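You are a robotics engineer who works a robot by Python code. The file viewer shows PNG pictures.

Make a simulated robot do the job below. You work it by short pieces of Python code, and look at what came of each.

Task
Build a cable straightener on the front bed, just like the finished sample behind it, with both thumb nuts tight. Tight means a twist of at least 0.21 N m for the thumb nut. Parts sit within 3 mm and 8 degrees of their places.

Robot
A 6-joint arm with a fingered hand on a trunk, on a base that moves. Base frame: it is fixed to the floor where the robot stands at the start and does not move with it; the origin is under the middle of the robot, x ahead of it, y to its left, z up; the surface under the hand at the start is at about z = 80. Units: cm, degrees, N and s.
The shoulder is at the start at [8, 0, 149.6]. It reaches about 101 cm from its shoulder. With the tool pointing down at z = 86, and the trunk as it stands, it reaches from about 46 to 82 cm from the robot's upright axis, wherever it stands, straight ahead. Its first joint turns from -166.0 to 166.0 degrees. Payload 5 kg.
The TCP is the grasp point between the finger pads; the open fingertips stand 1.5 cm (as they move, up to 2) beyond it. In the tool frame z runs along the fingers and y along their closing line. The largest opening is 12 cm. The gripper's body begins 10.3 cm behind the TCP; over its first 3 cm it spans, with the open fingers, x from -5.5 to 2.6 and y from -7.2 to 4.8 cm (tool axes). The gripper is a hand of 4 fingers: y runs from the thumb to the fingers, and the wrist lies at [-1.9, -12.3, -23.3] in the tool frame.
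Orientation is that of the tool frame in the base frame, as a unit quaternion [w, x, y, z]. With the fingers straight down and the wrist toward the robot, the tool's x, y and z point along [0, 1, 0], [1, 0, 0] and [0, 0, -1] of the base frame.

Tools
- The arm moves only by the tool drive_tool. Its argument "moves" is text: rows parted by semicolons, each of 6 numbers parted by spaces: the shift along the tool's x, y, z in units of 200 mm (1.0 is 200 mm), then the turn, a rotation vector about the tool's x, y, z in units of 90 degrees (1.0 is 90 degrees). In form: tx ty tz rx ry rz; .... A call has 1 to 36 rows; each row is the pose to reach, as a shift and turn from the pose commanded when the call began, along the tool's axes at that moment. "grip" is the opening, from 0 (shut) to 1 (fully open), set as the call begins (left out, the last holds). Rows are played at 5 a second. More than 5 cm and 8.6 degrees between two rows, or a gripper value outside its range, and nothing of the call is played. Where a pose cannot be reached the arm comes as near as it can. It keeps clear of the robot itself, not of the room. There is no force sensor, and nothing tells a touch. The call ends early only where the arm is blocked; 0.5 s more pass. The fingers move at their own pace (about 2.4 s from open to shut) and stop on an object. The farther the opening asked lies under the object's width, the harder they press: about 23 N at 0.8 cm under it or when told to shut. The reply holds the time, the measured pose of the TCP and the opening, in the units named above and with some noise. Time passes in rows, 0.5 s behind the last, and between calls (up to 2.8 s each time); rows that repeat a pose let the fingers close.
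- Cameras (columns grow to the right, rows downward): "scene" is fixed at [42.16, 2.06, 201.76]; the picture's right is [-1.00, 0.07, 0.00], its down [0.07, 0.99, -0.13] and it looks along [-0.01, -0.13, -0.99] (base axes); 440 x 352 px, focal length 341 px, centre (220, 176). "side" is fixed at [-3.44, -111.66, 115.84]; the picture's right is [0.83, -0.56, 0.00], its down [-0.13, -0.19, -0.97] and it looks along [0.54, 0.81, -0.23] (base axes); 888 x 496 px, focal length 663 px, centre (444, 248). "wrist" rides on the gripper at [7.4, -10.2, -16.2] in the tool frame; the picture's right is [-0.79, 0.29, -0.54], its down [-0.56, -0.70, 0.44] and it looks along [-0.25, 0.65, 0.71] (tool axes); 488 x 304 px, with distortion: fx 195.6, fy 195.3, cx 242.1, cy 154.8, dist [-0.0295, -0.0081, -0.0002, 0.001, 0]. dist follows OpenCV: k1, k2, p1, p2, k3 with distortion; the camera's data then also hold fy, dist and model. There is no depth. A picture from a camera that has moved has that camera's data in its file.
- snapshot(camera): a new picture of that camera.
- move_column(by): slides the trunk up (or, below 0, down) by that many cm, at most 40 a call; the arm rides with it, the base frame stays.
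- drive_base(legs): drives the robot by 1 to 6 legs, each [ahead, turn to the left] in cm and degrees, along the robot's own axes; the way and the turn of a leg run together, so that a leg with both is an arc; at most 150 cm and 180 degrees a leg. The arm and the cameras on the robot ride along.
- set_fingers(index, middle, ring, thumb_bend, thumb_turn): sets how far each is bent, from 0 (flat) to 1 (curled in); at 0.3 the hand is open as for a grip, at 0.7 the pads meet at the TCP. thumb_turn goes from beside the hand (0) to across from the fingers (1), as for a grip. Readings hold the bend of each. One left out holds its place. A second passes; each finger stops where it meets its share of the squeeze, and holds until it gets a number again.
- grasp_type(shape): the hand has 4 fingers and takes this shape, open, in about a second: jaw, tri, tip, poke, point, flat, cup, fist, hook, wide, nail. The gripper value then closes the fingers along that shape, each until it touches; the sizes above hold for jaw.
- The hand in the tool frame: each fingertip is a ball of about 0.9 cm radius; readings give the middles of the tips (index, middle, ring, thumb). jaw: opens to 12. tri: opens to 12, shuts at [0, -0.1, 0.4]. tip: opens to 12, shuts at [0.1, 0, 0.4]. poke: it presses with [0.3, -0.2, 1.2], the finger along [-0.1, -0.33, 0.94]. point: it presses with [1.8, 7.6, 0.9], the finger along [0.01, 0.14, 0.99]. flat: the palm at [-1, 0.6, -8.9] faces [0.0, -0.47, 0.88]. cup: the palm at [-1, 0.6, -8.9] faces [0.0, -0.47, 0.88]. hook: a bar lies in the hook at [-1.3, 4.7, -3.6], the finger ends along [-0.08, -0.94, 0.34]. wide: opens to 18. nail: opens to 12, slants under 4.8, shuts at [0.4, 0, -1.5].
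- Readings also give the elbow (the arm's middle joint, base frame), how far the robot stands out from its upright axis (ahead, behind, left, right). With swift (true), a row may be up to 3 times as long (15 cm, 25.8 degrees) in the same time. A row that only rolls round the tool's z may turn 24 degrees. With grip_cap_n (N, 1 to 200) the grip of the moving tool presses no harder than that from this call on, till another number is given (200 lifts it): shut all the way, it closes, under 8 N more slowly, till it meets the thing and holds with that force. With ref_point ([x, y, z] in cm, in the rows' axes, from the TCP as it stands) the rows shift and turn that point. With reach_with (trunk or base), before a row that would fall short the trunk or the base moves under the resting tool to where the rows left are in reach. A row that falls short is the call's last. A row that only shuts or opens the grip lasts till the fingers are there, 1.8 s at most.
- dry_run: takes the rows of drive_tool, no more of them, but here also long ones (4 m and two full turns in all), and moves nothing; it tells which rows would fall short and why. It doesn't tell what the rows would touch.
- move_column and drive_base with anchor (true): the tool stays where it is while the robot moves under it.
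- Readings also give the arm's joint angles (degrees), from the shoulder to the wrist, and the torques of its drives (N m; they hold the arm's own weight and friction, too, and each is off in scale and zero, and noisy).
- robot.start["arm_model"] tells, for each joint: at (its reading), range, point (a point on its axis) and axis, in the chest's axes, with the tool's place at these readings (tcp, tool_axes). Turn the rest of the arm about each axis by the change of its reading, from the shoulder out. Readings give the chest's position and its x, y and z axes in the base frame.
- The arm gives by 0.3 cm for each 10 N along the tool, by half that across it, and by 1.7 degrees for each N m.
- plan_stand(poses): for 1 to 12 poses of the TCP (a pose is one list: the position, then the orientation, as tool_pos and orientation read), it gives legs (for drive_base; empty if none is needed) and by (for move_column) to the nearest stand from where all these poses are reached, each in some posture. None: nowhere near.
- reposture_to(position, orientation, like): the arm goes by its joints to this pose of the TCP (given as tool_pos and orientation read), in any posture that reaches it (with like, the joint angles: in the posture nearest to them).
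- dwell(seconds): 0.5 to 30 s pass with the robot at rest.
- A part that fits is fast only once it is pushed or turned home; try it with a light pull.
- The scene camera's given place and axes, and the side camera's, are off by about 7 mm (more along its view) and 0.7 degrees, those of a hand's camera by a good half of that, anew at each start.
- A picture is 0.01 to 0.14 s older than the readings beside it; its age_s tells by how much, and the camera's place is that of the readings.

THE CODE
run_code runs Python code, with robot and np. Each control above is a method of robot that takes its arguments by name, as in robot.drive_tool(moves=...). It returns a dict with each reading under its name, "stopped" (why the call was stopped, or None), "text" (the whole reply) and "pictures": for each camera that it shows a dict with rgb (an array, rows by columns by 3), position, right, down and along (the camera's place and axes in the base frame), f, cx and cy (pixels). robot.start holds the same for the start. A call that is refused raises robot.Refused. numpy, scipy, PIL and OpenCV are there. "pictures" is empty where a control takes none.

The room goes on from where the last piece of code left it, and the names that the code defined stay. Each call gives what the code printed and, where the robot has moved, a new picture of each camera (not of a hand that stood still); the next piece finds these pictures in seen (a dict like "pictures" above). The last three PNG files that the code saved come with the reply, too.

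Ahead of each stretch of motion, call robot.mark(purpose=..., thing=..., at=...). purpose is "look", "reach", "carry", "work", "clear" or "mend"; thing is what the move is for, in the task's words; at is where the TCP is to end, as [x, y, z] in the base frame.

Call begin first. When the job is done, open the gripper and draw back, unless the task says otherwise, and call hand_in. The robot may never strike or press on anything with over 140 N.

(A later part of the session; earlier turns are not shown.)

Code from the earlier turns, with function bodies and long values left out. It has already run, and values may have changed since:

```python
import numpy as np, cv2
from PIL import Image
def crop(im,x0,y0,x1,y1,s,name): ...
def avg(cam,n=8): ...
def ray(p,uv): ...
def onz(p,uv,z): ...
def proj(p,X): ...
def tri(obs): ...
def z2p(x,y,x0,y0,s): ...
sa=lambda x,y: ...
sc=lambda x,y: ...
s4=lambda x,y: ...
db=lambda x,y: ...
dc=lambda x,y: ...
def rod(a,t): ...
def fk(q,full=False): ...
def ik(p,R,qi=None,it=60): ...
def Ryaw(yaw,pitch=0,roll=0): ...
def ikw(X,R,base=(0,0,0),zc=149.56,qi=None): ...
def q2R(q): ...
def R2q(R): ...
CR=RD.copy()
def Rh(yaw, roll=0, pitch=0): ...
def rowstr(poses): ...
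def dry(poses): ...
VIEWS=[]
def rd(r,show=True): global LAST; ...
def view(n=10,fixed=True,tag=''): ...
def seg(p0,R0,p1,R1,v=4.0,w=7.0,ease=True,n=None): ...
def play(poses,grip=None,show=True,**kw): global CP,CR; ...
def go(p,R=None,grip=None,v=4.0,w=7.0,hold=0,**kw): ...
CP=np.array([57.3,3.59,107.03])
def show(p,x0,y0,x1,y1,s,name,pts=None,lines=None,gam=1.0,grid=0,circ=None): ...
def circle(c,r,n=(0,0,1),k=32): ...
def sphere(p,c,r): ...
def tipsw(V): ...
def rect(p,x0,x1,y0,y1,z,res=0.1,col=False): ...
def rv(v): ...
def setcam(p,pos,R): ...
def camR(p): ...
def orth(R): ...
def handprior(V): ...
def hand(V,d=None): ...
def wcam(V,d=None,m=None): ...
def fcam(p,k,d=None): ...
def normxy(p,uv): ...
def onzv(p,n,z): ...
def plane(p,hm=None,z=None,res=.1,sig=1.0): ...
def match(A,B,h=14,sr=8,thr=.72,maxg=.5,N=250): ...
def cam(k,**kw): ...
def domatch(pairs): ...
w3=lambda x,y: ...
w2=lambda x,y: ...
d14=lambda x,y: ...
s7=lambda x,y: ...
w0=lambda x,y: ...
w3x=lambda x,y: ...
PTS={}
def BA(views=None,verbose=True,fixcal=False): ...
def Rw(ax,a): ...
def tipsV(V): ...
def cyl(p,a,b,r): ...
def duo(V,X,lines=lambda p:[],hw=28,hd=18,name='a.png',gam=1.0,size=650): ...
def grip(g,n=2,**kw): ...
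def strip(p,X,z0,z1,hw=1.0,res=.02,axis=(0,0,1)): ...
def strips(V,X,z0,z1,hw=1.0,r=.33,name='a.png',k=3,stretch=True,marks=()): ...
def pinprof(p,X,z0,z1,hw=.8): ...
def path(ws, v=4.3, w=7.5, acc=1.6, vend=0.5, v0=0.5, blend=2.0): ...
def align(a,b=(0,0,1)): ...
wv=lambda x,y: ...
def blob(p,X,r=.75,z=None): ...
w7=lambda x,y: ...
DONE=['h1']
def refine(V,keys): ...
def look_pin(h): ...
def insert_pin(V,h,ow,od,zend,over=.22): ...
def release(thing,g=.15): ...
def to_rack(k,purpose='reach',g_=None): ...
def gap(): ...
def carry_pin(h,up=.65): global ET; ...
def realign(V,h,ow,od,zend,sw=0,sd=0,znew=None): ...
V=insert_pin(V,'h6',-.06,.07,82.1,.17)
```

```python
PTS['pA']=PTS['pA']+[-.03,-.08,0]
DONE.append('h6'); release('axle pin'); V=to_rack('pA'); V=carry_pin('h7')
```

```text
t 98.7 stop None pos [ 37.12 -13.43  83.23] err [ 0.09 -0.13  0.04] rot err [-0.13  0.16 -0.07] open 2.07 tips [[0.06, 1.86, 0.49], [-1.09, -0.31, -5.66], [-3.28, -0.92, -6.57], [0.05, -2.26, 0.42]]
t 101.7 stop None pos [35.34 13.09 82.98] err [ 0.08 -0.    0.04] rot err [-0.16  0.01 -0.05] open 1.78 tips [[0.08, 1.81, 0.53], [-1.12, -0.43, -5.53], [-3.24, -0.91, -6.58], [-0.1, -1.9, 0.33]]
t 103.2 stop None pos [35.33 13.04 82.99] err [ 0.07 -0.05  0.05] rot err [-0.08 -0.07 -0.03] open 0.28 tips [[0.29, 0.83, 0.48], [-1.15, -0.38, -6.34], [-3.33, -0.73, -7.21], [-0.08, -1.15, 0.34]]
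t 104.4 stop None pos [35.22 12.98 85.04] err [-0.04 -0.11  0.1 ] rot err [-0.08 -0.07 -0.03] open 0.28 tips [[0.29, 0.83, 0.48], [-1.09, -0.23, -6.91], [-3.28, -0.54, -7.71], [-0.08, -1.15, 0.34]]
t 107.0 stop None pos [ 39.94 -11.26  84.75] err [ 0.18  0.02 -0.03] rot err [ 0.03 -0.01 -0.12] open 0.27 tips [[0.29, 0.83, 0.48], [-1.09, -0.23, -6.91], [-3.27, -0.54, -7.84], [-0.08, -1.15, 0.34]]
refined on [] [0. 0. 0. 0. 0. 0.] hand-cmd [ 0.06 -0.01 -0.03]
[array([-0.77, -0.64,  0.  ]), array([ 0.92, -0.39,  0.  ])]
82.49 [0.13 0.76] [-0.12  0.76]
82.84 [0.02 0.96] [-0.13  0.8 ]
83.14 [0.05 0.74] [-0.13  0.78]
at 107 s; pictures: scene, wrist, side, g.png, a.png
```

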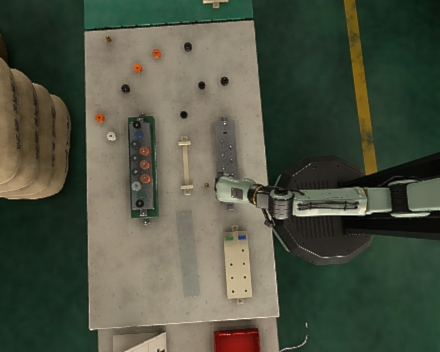

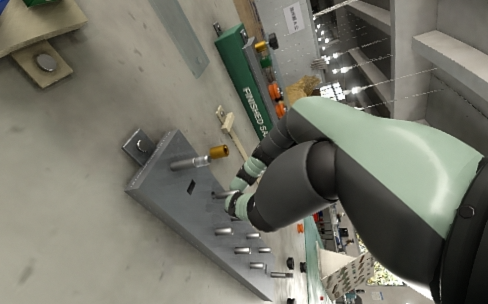

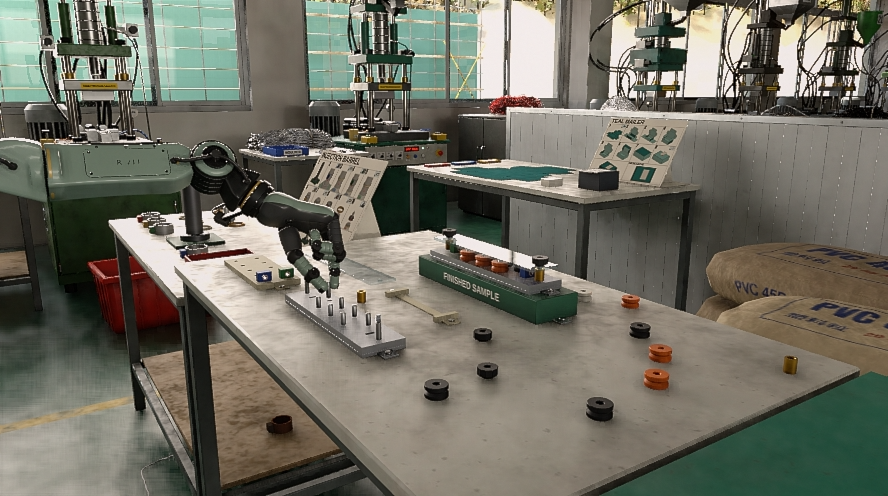

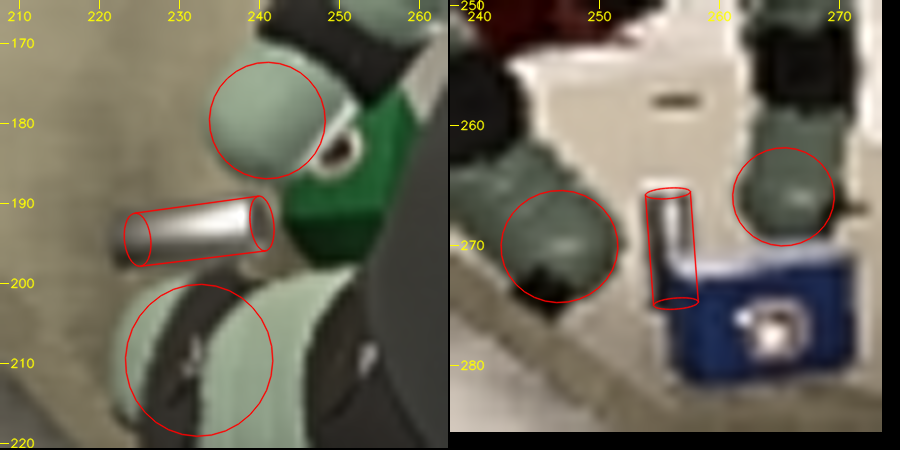

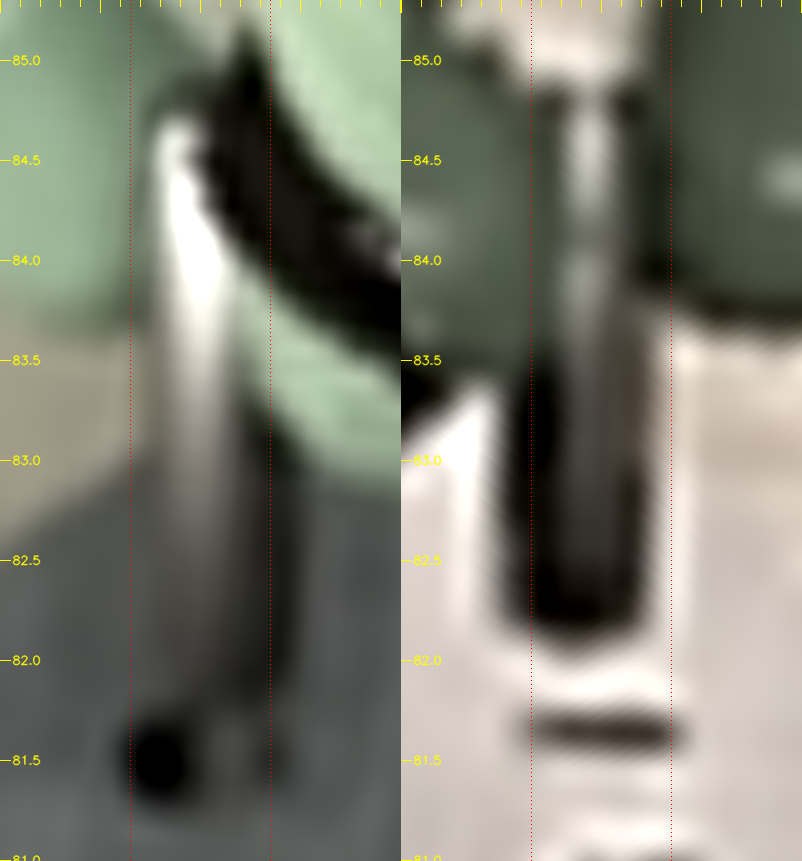

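```python
V=insert_pin(V,'h7',.11,-.13,82.24,.2)
def box(c,d,R=np.eye(3)):
    c=np.array(c,float);h=np.array(d)/2; q=np.array([[-1,-1],[1,-1],[1,1],[-1,1],[-1,-1]])
    lo=np.c_[q*h[:2],-h[2]*np.ones(5)]@R.T+c; hi=np.c_[q*h[:2],h[2]*np.ones(5)]@R.T+c
    return [lo,hi]+[np.array([lo[i],hi[i]]) for i in range(4)]
print([(i,v['tag']) for i,v in enumerate(VIEWS)])
L=box([39.7,8.65,82.05],[2.6,1.2,1.7])+box([35.3,8.65,82.05],[2.6,1.2,1.7])
pp=[wcam(VIEWS[6]),wcam(VIEWS[2]),fcam(V['d'],'d')]
row=[]
for p in pp:
    u=np.round(proj(p,[37.5,8.65,82])); row.append(np.vstack([show(p,u[0]-24,u[1]-26,u[0]+24,u[1]+26,9,None,lines=l) for l in (None,L)]))
Image.fromarray(np.hstack(row)).save('b.png')
Image.fromarray(np.hstack([np.clip(rect(wcam(VIEWS[i]),36.4,40.4,-9.9,-5.9,81.63,.01,True)*1.8,0,255).astype(np.uint8) for i in (7,8,20)])).save('c.png')
```

```text
corr [0.14 0.  ] down 1.6200000000000017
t 108.3 stop None pos [ 39.93 -11.27  83.29] err [0.03 0.01 0.13] rot err [-0.16  0.01 -0.05] open 0.27 tips [[0.29, 0.83, 0.48], [-1.09, -0.23, -6.91], [-3.27, -0.54, -7.84], [-0.08, -1.15, 0.34]]
force ~ 3.697674418604651
[(0, 'start'), (1, 'backed'), (2, 'way1'), (3, 'above pinF'), (4, 'at pinF'), (5, 'closed pinF'), (6, 'lifted pinF'), (7, 'above h1'), (8, 'in h1 a'), (9, 'in h1 b'), (10, 'in h1 c'), (11, 'in h1 d'), (12, 'at pG'), (13, 'above h2'), (14, 'in h2'), (15, 'at pD'), (16, 'above h3'), (17, 'in h3'), (18, 'at pE'), (19, 'above h4'), (20, 'at pE'), (21, 'above h4'), (22, 'above h4'), (23, 'in h4'), (24, 'at pB'), (25, 'above h5'), (26, 'in h5'), (27, 'at pC'), (28, 'above h6'), (29, 'above h6'), (30, 'in h6'), (31, 'at pA'), (32, 'above h7'), (33, 'in h7')]
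at 108 s; pictures: scene, wrist, side, a.png, b.png, c.png
```

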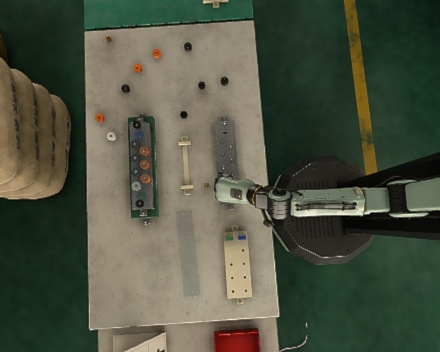

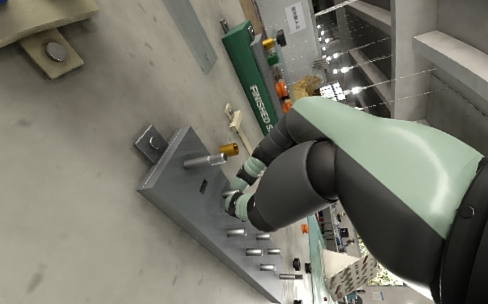

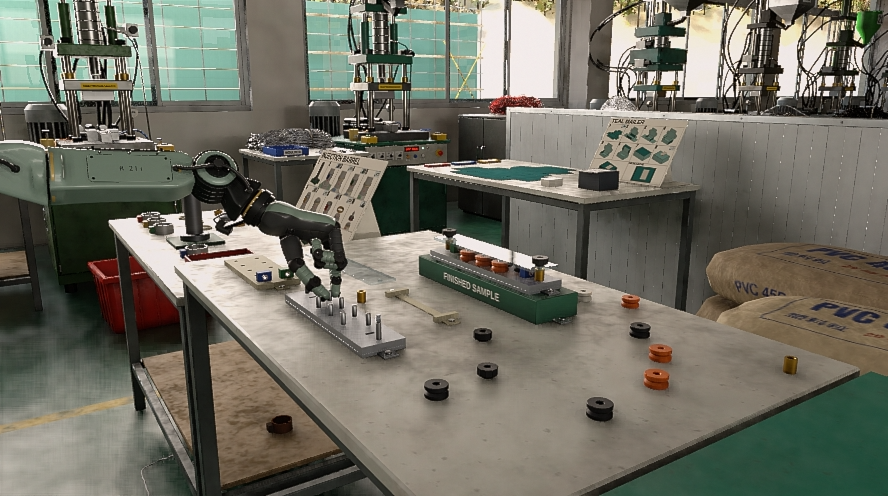

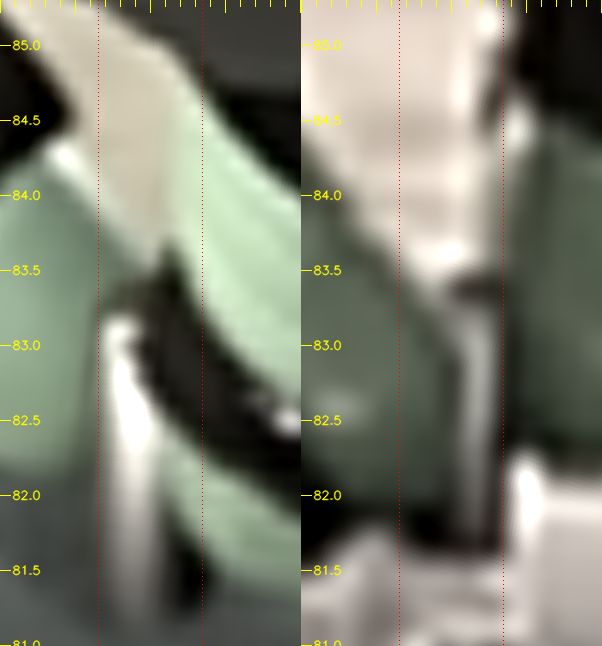

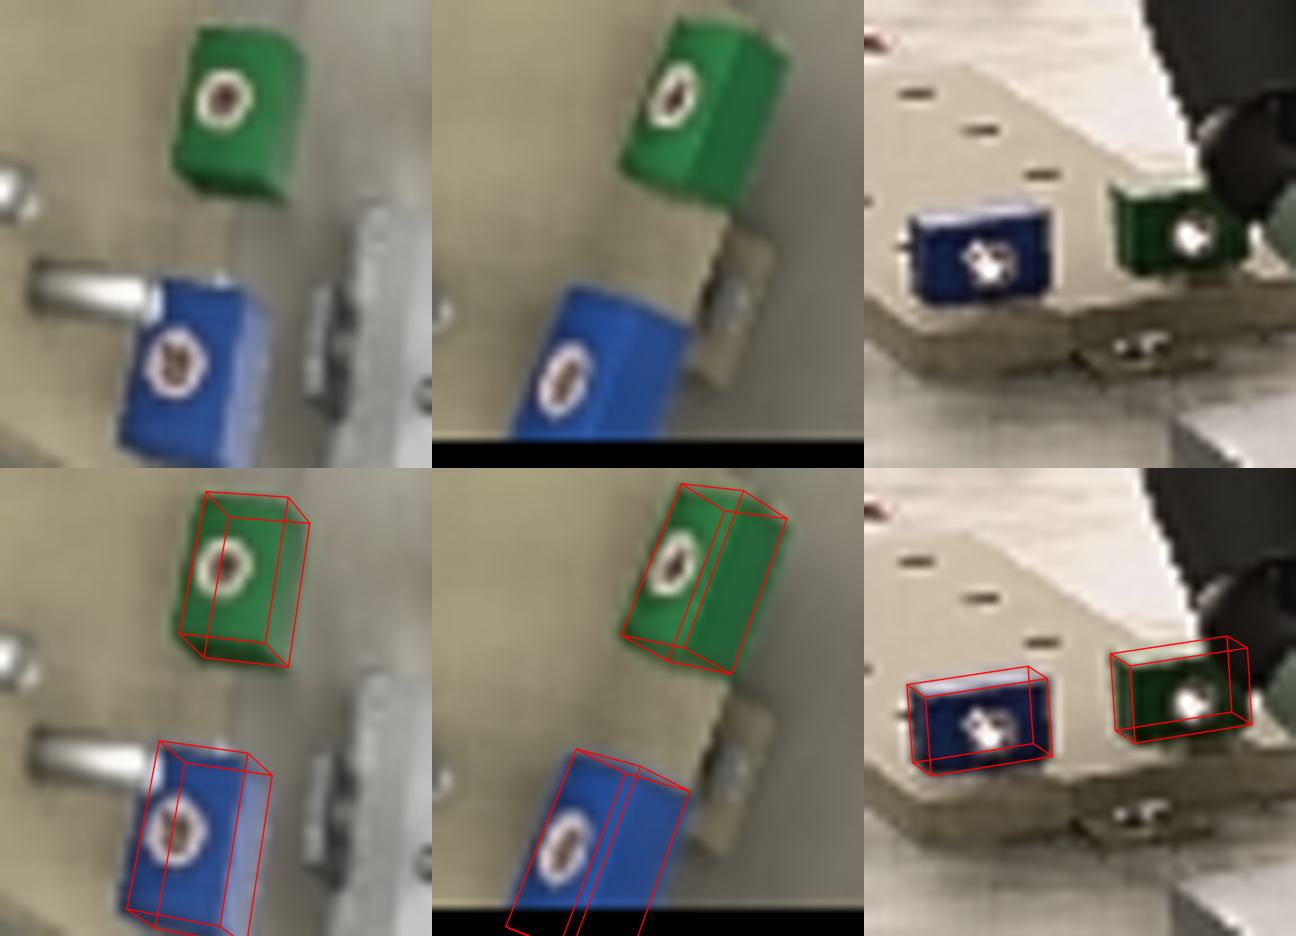

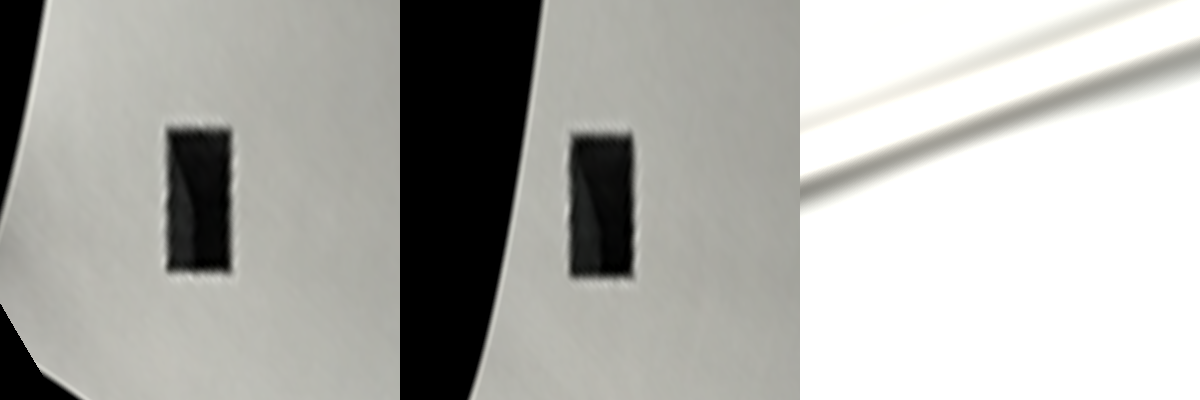

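```python
DONE.append('h7'); release('axle pin',.19)
RGG=Rw('z',87)@Rw('y',-5)@Rh(0,30); GTG=np.array([0.12,-0.04,0.39])
GG=np.array([39.7,8.68,82.0])
g=np.array([39.7-.55,8.68,82.40])-RGG@GTG
robot.mark(purpose='reach',thing='green guide',at=g.round(1).tolist())
ps=path([([CP[0],CP[1],88.0],CR),([g[0],g[1],88.0],RGG),(g+[0,0,2.0],RGG)],blend=2.5); print(len(ps),dry(ps))
print(dry([(g+[-1.3,-16.6,.4],RGG)]))
play(ps); V=view(tag='above green'); T=tipsV(V); print(T[[0,3]])
L=box([39.7,8.68,82.0],[2.6,1.2,1.6])+box([35.3,8.68,82.0],[2.6,1.2,1.6])
Image.fromarray(np.vstack([duo(V,GG,lambda p:L,hw=32,hd=20,name=None),duo(V,GG,hw=32,hd=20,name=None)])).save('a.png')
```

```text
t 109.8 stop None pos [ 40.05 -11.31  83.36] err [ 0.15 -0.03  0.2 ] rot err [-0.16  0.01 -0.05] open 2.83 tips [[0.06, 2.08, 0.5], [-1.08, -0.41, -5.81], [-3.35, -0.81, -6.63], [-0.19, -2.45, 0.32]]
18 every row is in reach
fingertips at the last pose, as now bent (base frame): [[39.4, 10.8, 84.6], [37.1, 7.9, 90.4], [38.6, 7.3, 92.1], [39.3, 6.2, 84.5]]
every row is in reach
fingertips at the last pose, as now bent (base frame): [[38.1, -5.8, 82.9], [35.8, -8.7, 88.8], [37.3, -9.3, 90.5], [38.0, -10.4, 82.9]]
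t 113.9 stop None pos [39.19  8.73 84.8 ] err [0.13 0.04 0.  ] rot err [-0.31  0.09  0.11] open 2.03 tips [[0.06, 2.08, 0.5], [-1.08, -0.4, -5.58], [-3.29, -0.86, -6.49], [0.02, -2.03, 0.44]]
[[39.4  10.79 84.52]
 [39.19  6.69 84.24]]
at 114 s; pictures: scene, wrist, side, a.png
```

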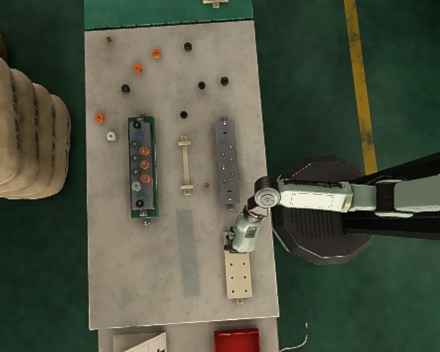

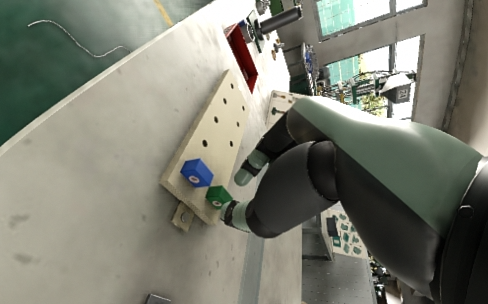

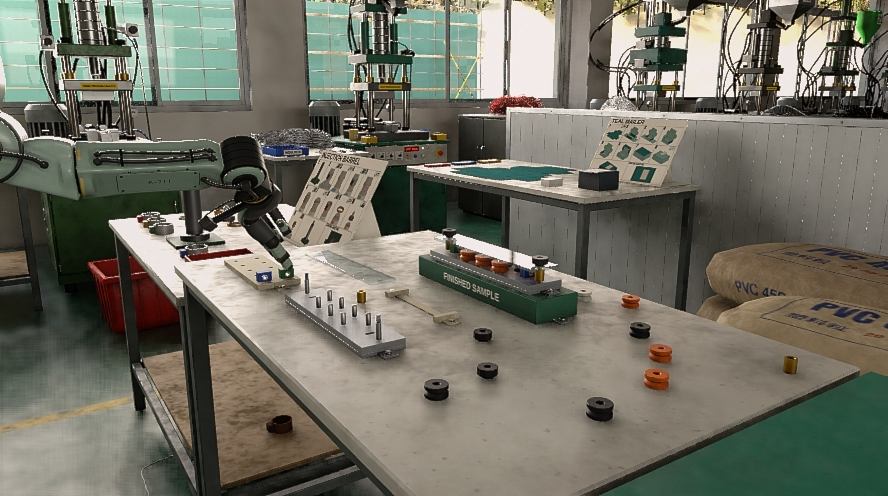

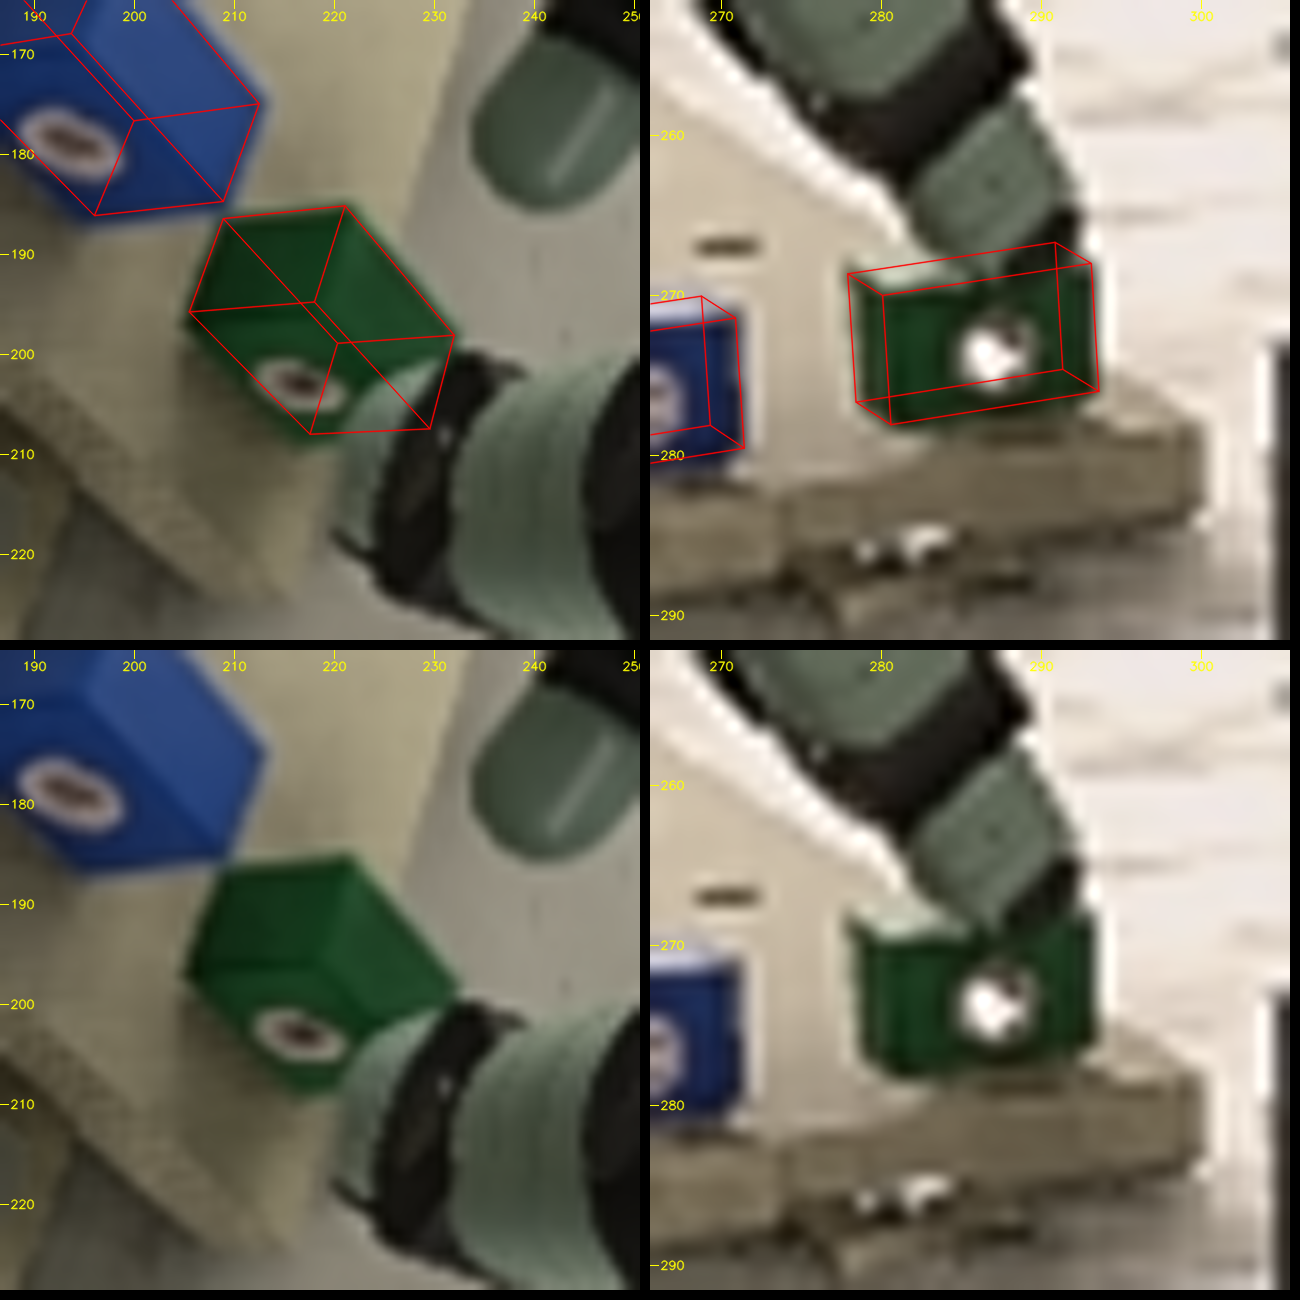

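```python
go(CP+[-.08,-.04,-2.0],v=1.3); Va=view(tag='at green')
grip(0,1,grip_cap_n=12); Vb=view(tag='closed green')
robot.mark(purpose='carry',thing='green guide to its slot',at=[37.8,-7.9,83.2])
play([(CP+[0,0,z],CR) for z in (.15,.5,1.0,1.6,2.2)]); V=view(tag='lifted green')
L=box([39.7,8.65,84.2],[2.6,1.36,1.6])+box([39.7,8.65,83.0],[1.3,.54,.8])
Image.fromarray(np.vstack([duo(V,GG+[0,0,1.5],lambda p:L,hw=27,hd=18,name=None),duo(V,GG+[0,0,1.5],hw=27,hd=18,name=None)])).save('a.png')
```

```text
t 114.8 stop None pos [39.02  8.64 82.81] err [ 0.04 -0.01  0.01] rot err [-0.31  0.09  0.11] open 2.03 tips [[0.06, 2.08, 0.5], [-1.08, -0.4, -5.58], [-3.29, -0.86, -6.49], [0.02, -2.03, 0.44]]
t 116.3 stop None pos [39.    8.65 82.83] err [0.02 0.   0.03] rot err [-0.31  0.09  0.11] open 0.84 tips [[0.34, 1.24, 0.46], [-1.07, -0.42, -6.29], [-3.29, -0.82, -7.24], [0.02, -1.46, 0.28]]
t 117.7 stop None pos [39.17  8.68 85.  ] err [0.19 0.03 0.  ] rot err [-0.31  0.09  0.11] open 0.84 tips [[0.34, 1.24, 0.46], [-1.11, -0.23, -6.88], [-3.23, -0.62, -7.79], [0.02, -1.46, 0.28]]
at 118 s; pictures: scene, wrist, side, a.png
```

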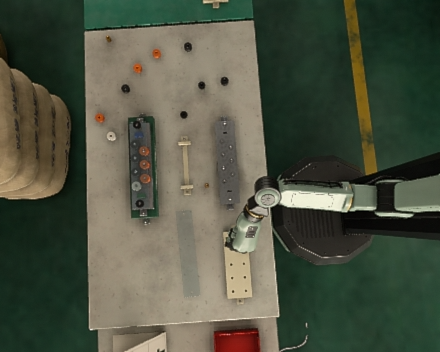

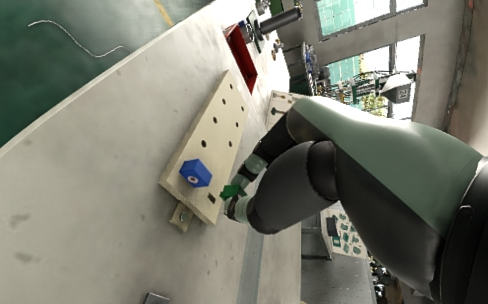

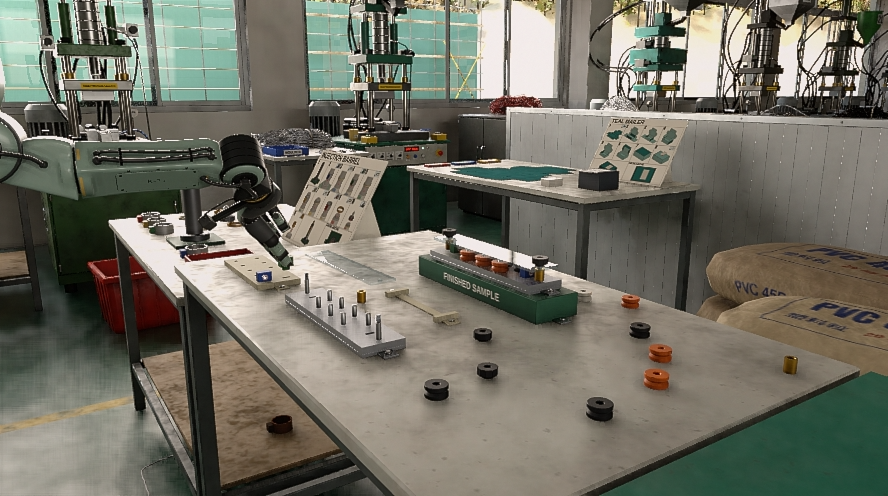

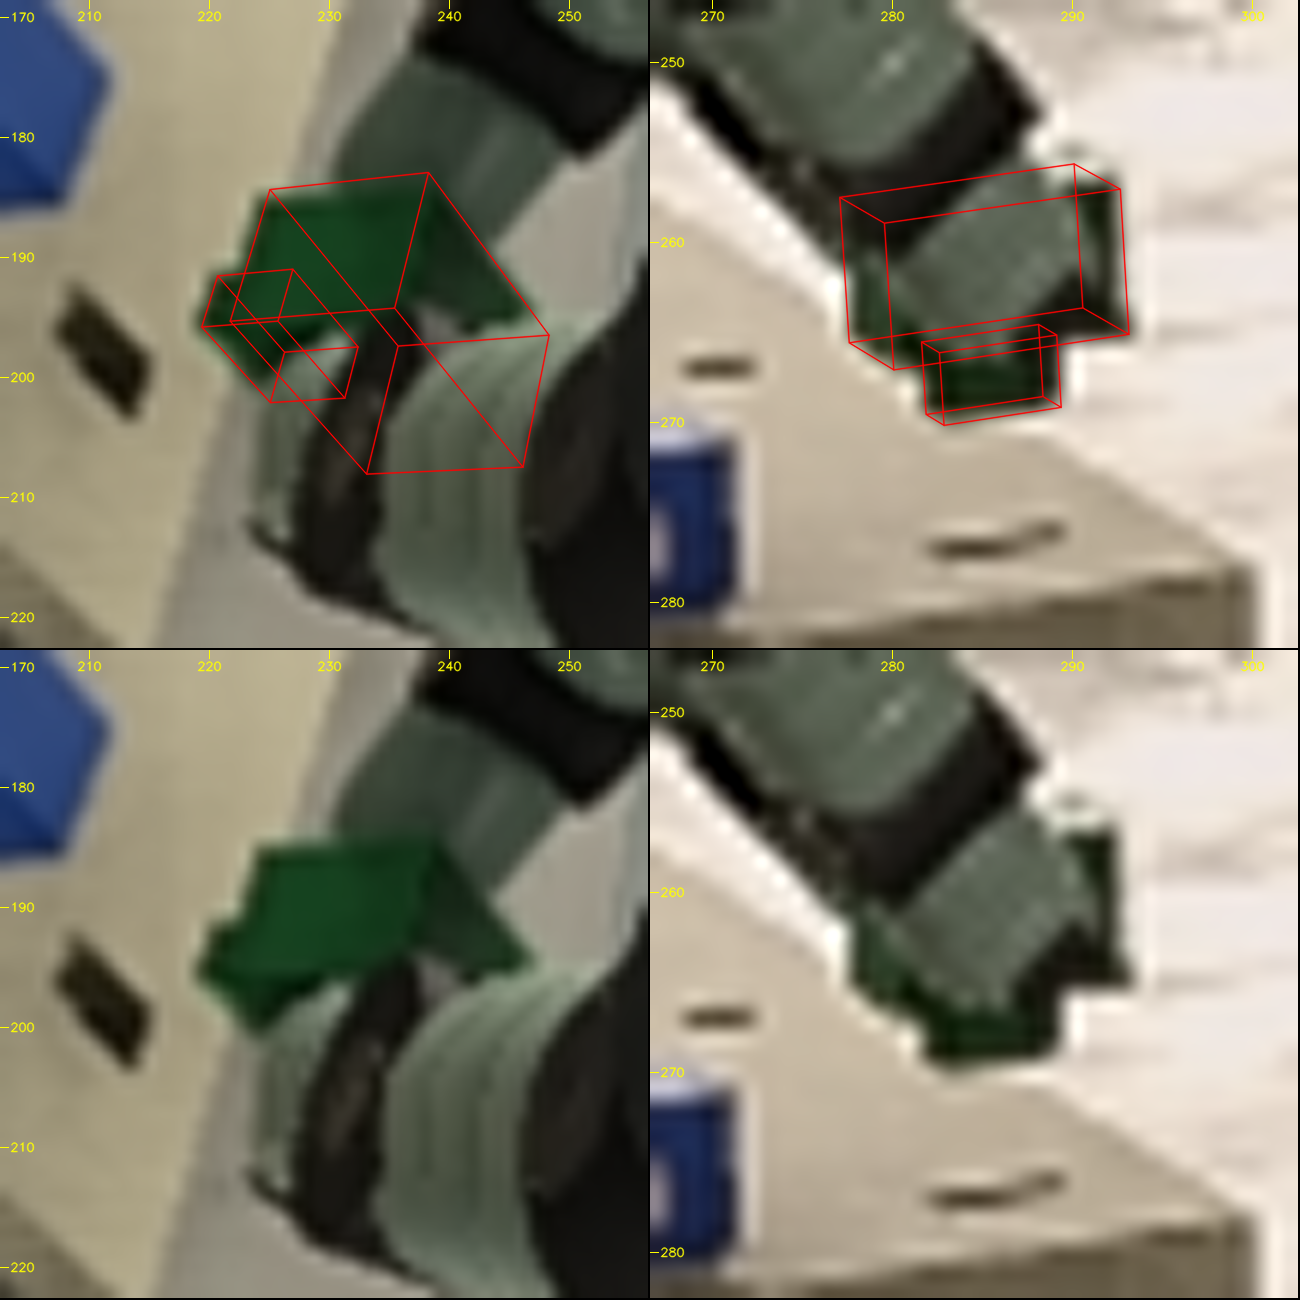

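```python
t=CP+[-1.30,-16.50,-.65]
play(path([(CP+[0,0,3.6],CR),([t[0],t[1],CP[2]+3.6],CR),(t,CR)],blend=1.6,vend=.35))
V=view(tag='above slotG'); S=np.array([38.40,-7.89,81.63])
def gmodel(S,zb): return box([S[0],S[1],zb+.7+.8],[2.6,1.24,1.6])+box([S[0],S[1],zb+.35],[1.3,.54,.7])+[(box(S,[1.42,.64,0])[0],(0,255,255))]
L=gmodel(S,82.05)
Image.fromarray(np.vstack([duo(V,S+[0,0,1],lambda p:L,hw=20,hd=13,name=None,gam=.7),duo(V,S+[0,0,1],hw=20,hd=13,name=None,gam=.7)])).save('a.png')
```

```text
t 120.0 stop None pos [37.86 -7.89 84.44] err [ 0.18 -0.04  0.09] rot err [-0.08  0.08  0.17] open 0.85 tips [[0.34, 1.24, 0.46], [-1.11, -0.23, -6.88], [-3.32, -0.48, -7.82], [0.02, -1.46, 0.28]]
at 120 s; pictures: scene, wrist, side, a.png
```

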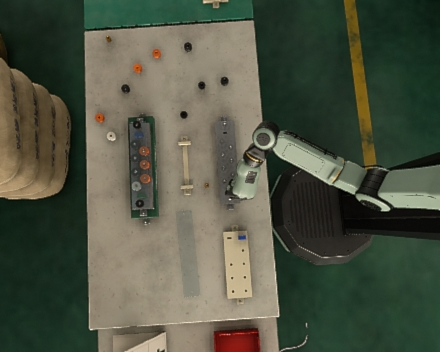

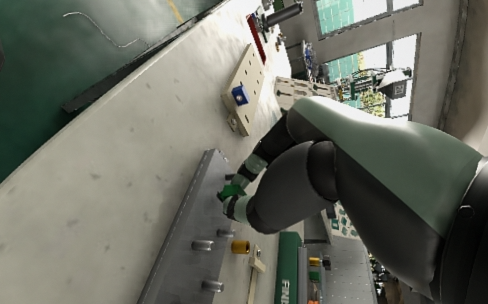

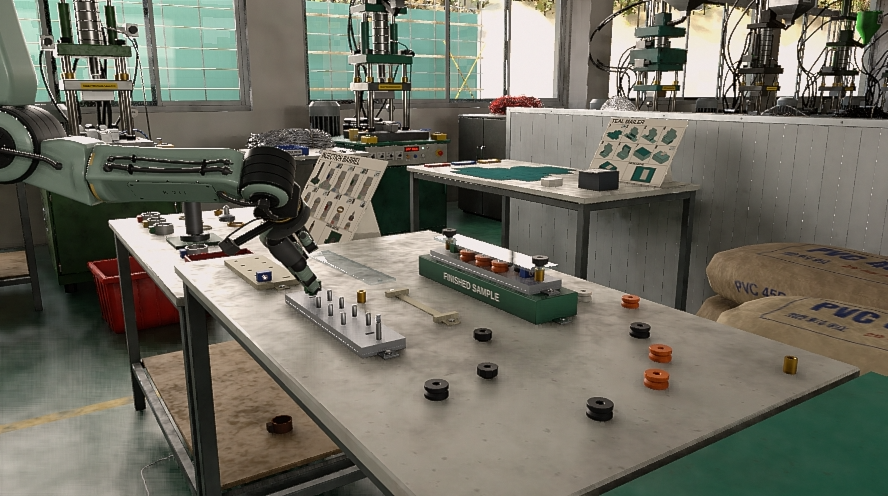

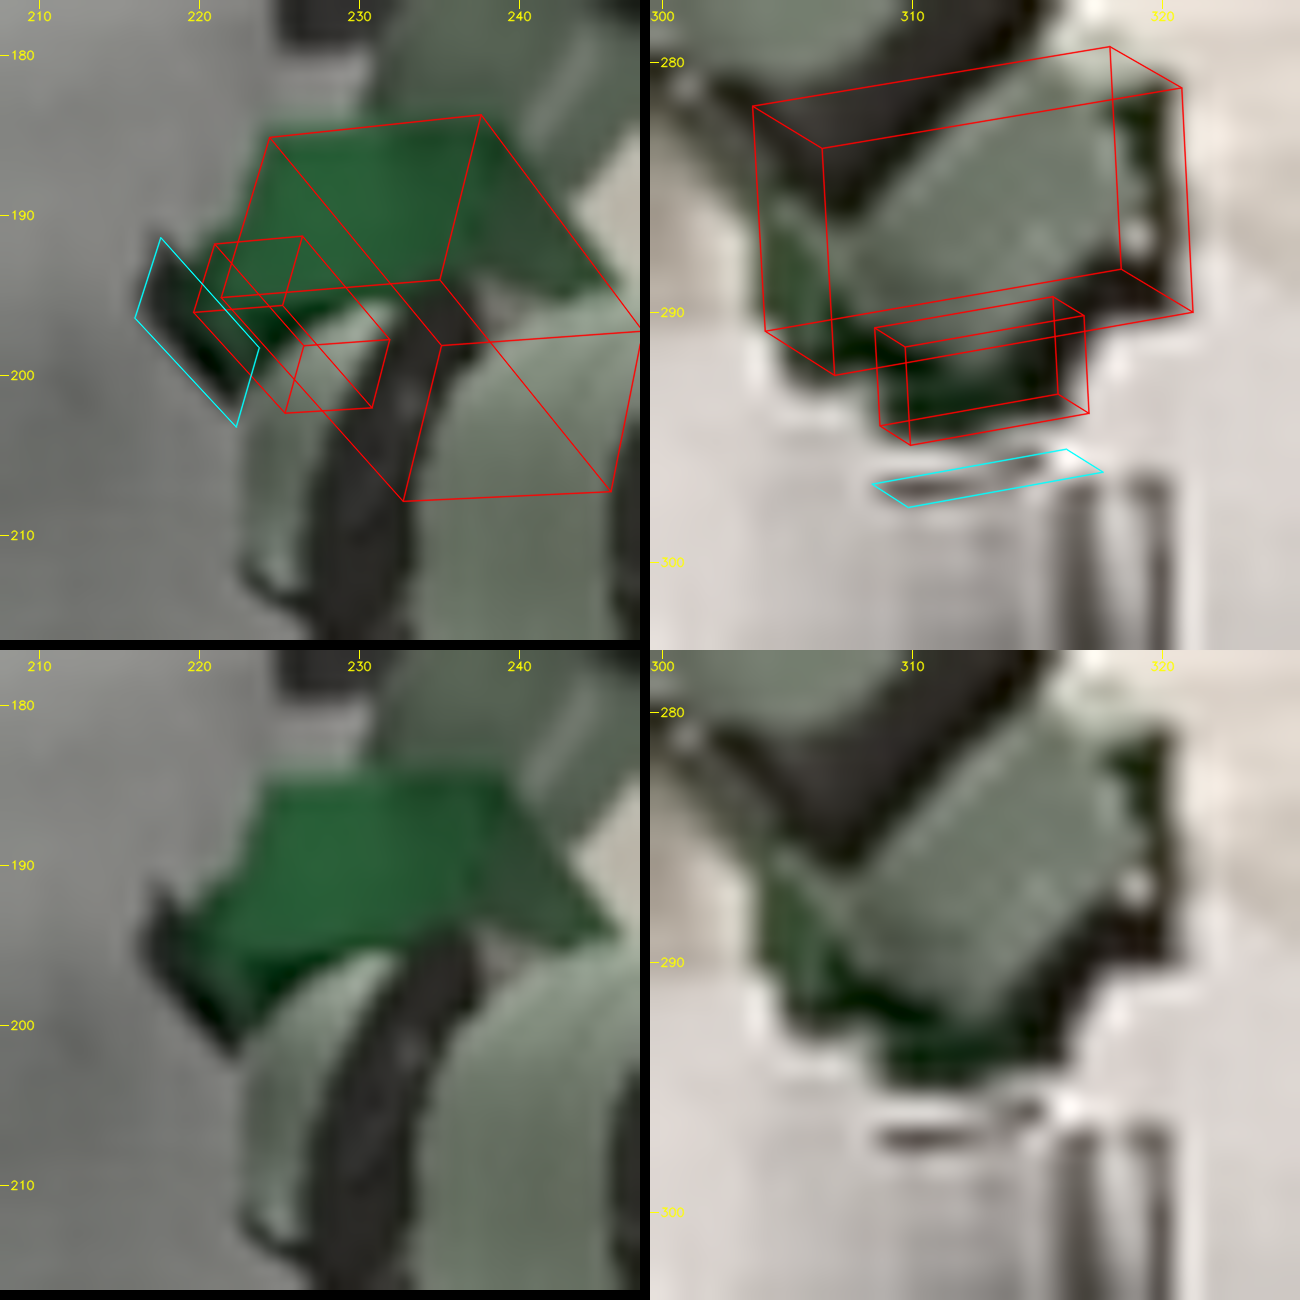

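```python
P_=CP+[.08,.05,0]; t0=LAST['joint torques']
play([(P_+[0,0,-z],CR) for z in (.1,.3,.55,.8,1.1,1.38)]); print(t0,LAST['joint torques'])
V=view(tag='in slotG'); L=gmodel(S,81.63-.7)[:6]
Image.fromarray(duo(V,S+[0,0,1],lambda p:L,hw=20,hd=13,name=None,gam=.7)).save('a.png')
```

```text
t 121.4 stop None pos [37.75 -7.85 83.19] err [-0.01 -0.05  0.22] rot err [-0.2  -0.06  0.13] open 0.85 tips [[0.34, 1.24, 0.46], [-1.11, -0.23, -6.88], [-3.32, -0.48, -7.82], [0.02, -1.46, 0.28]]
[-0.17, 11.77, 0.39, 8.71, 1.61, 0.03, 0.08] [0.07, 10.57, 0.65, 6.35, 0.78, 0.15, 0.06]
at 121 s; pictures: scene, wrist, side, a.png
```

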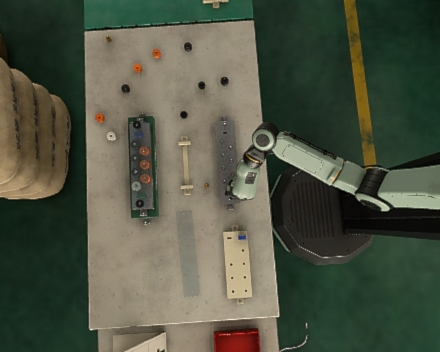

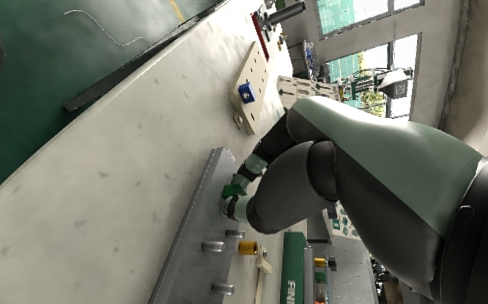

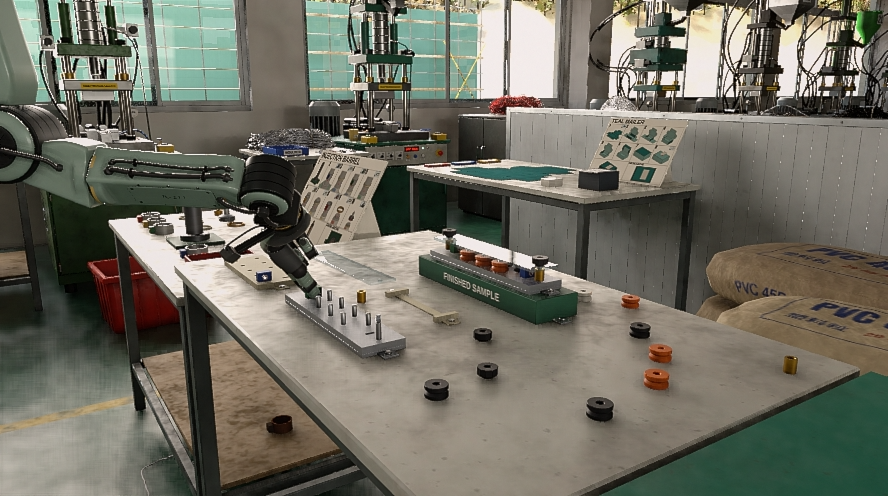

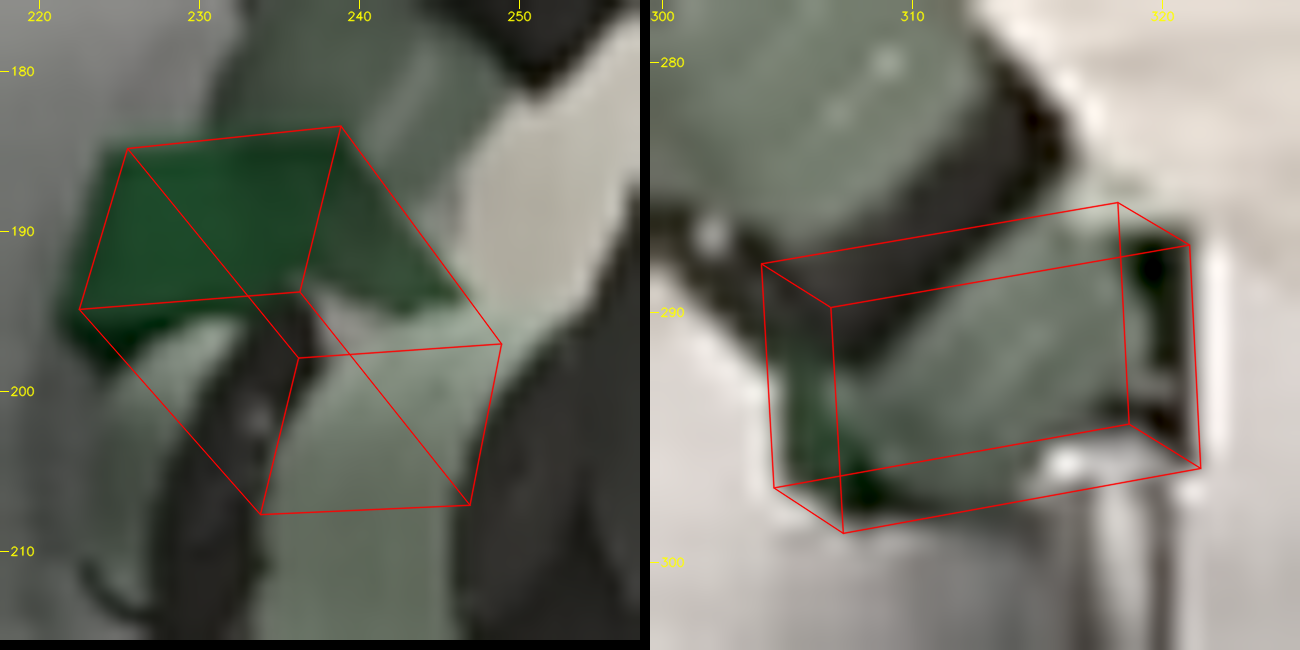

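```python
release('green guide',.145)
play([(CP+[-.05*min(z,2),-.05*min(z,2),z],CR) for z in (.3,1.0,2.2,3.6)],show=False)
RGB_=Rw('z',-2)@Rw('y',-5)@Rh(0,30); GTB=np.array([0.1,-0.08,0.39])
g=np.array([35.3,8.64,82.40])-RGB_@GTB
robot.mark(purpose='reach',thing='blue guide',at=g.round(1).tolist())
ps=path([([CP[0],CP[1],88.0],CR),([g[0],g[1],87.5],RGB_),(g,RGB_)],blend=2.0,v0=1.2); print(len(ps))
play(ps,.32); V=view(tag='at blue'); T=tipsV(V); print(T[[0,3]])
L=box([35.3,8.64,82.0],[2.6,1.24,1.6])
a=duo(V,[35.3,8.64,82],lambda p:L+[sphere(p,T[0],.8),sphere(p,T[3],.9)],hw=30,hd=20,name=None,size=600)
b=duo(V,S+[0,0,1],lambda p:gmodel(S,81.63-.7)[:6],hw=20,hd=15,name=None,size=600)
Image.fromarray(np.vstack([a,b])).save('a.png')
```

```text
t 122.7 stop None pos [37.75 -7.75 83.21] err [-0.01  0.05  0.24] rot err [-0.45  0.09  0.19] open 1.94 tips [[0.33, 1.55, 0.46], [-1.11, -0.23, -6.88], [-3.32, -0.48, -7.82], [-0.15, -1.86, 0.23]]
17
t 125.8 stop None pos [36.6  -0.75 88.01] err [ 1.25 -9.5   5.22] rot err [-0.05  0.17 50.27] open 3.57 tips [[0.11, 2.75, 0.52], [-1.21, -0.47, -5.64], [-3.28, -0.78, -6.51], [0.06, -2.88, 0.41]]
[[38.59  1.28 87.66]
 [34.85 -2.9  87.31]]
at 126 s; pictures: scene, wrist, side, a.png
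```

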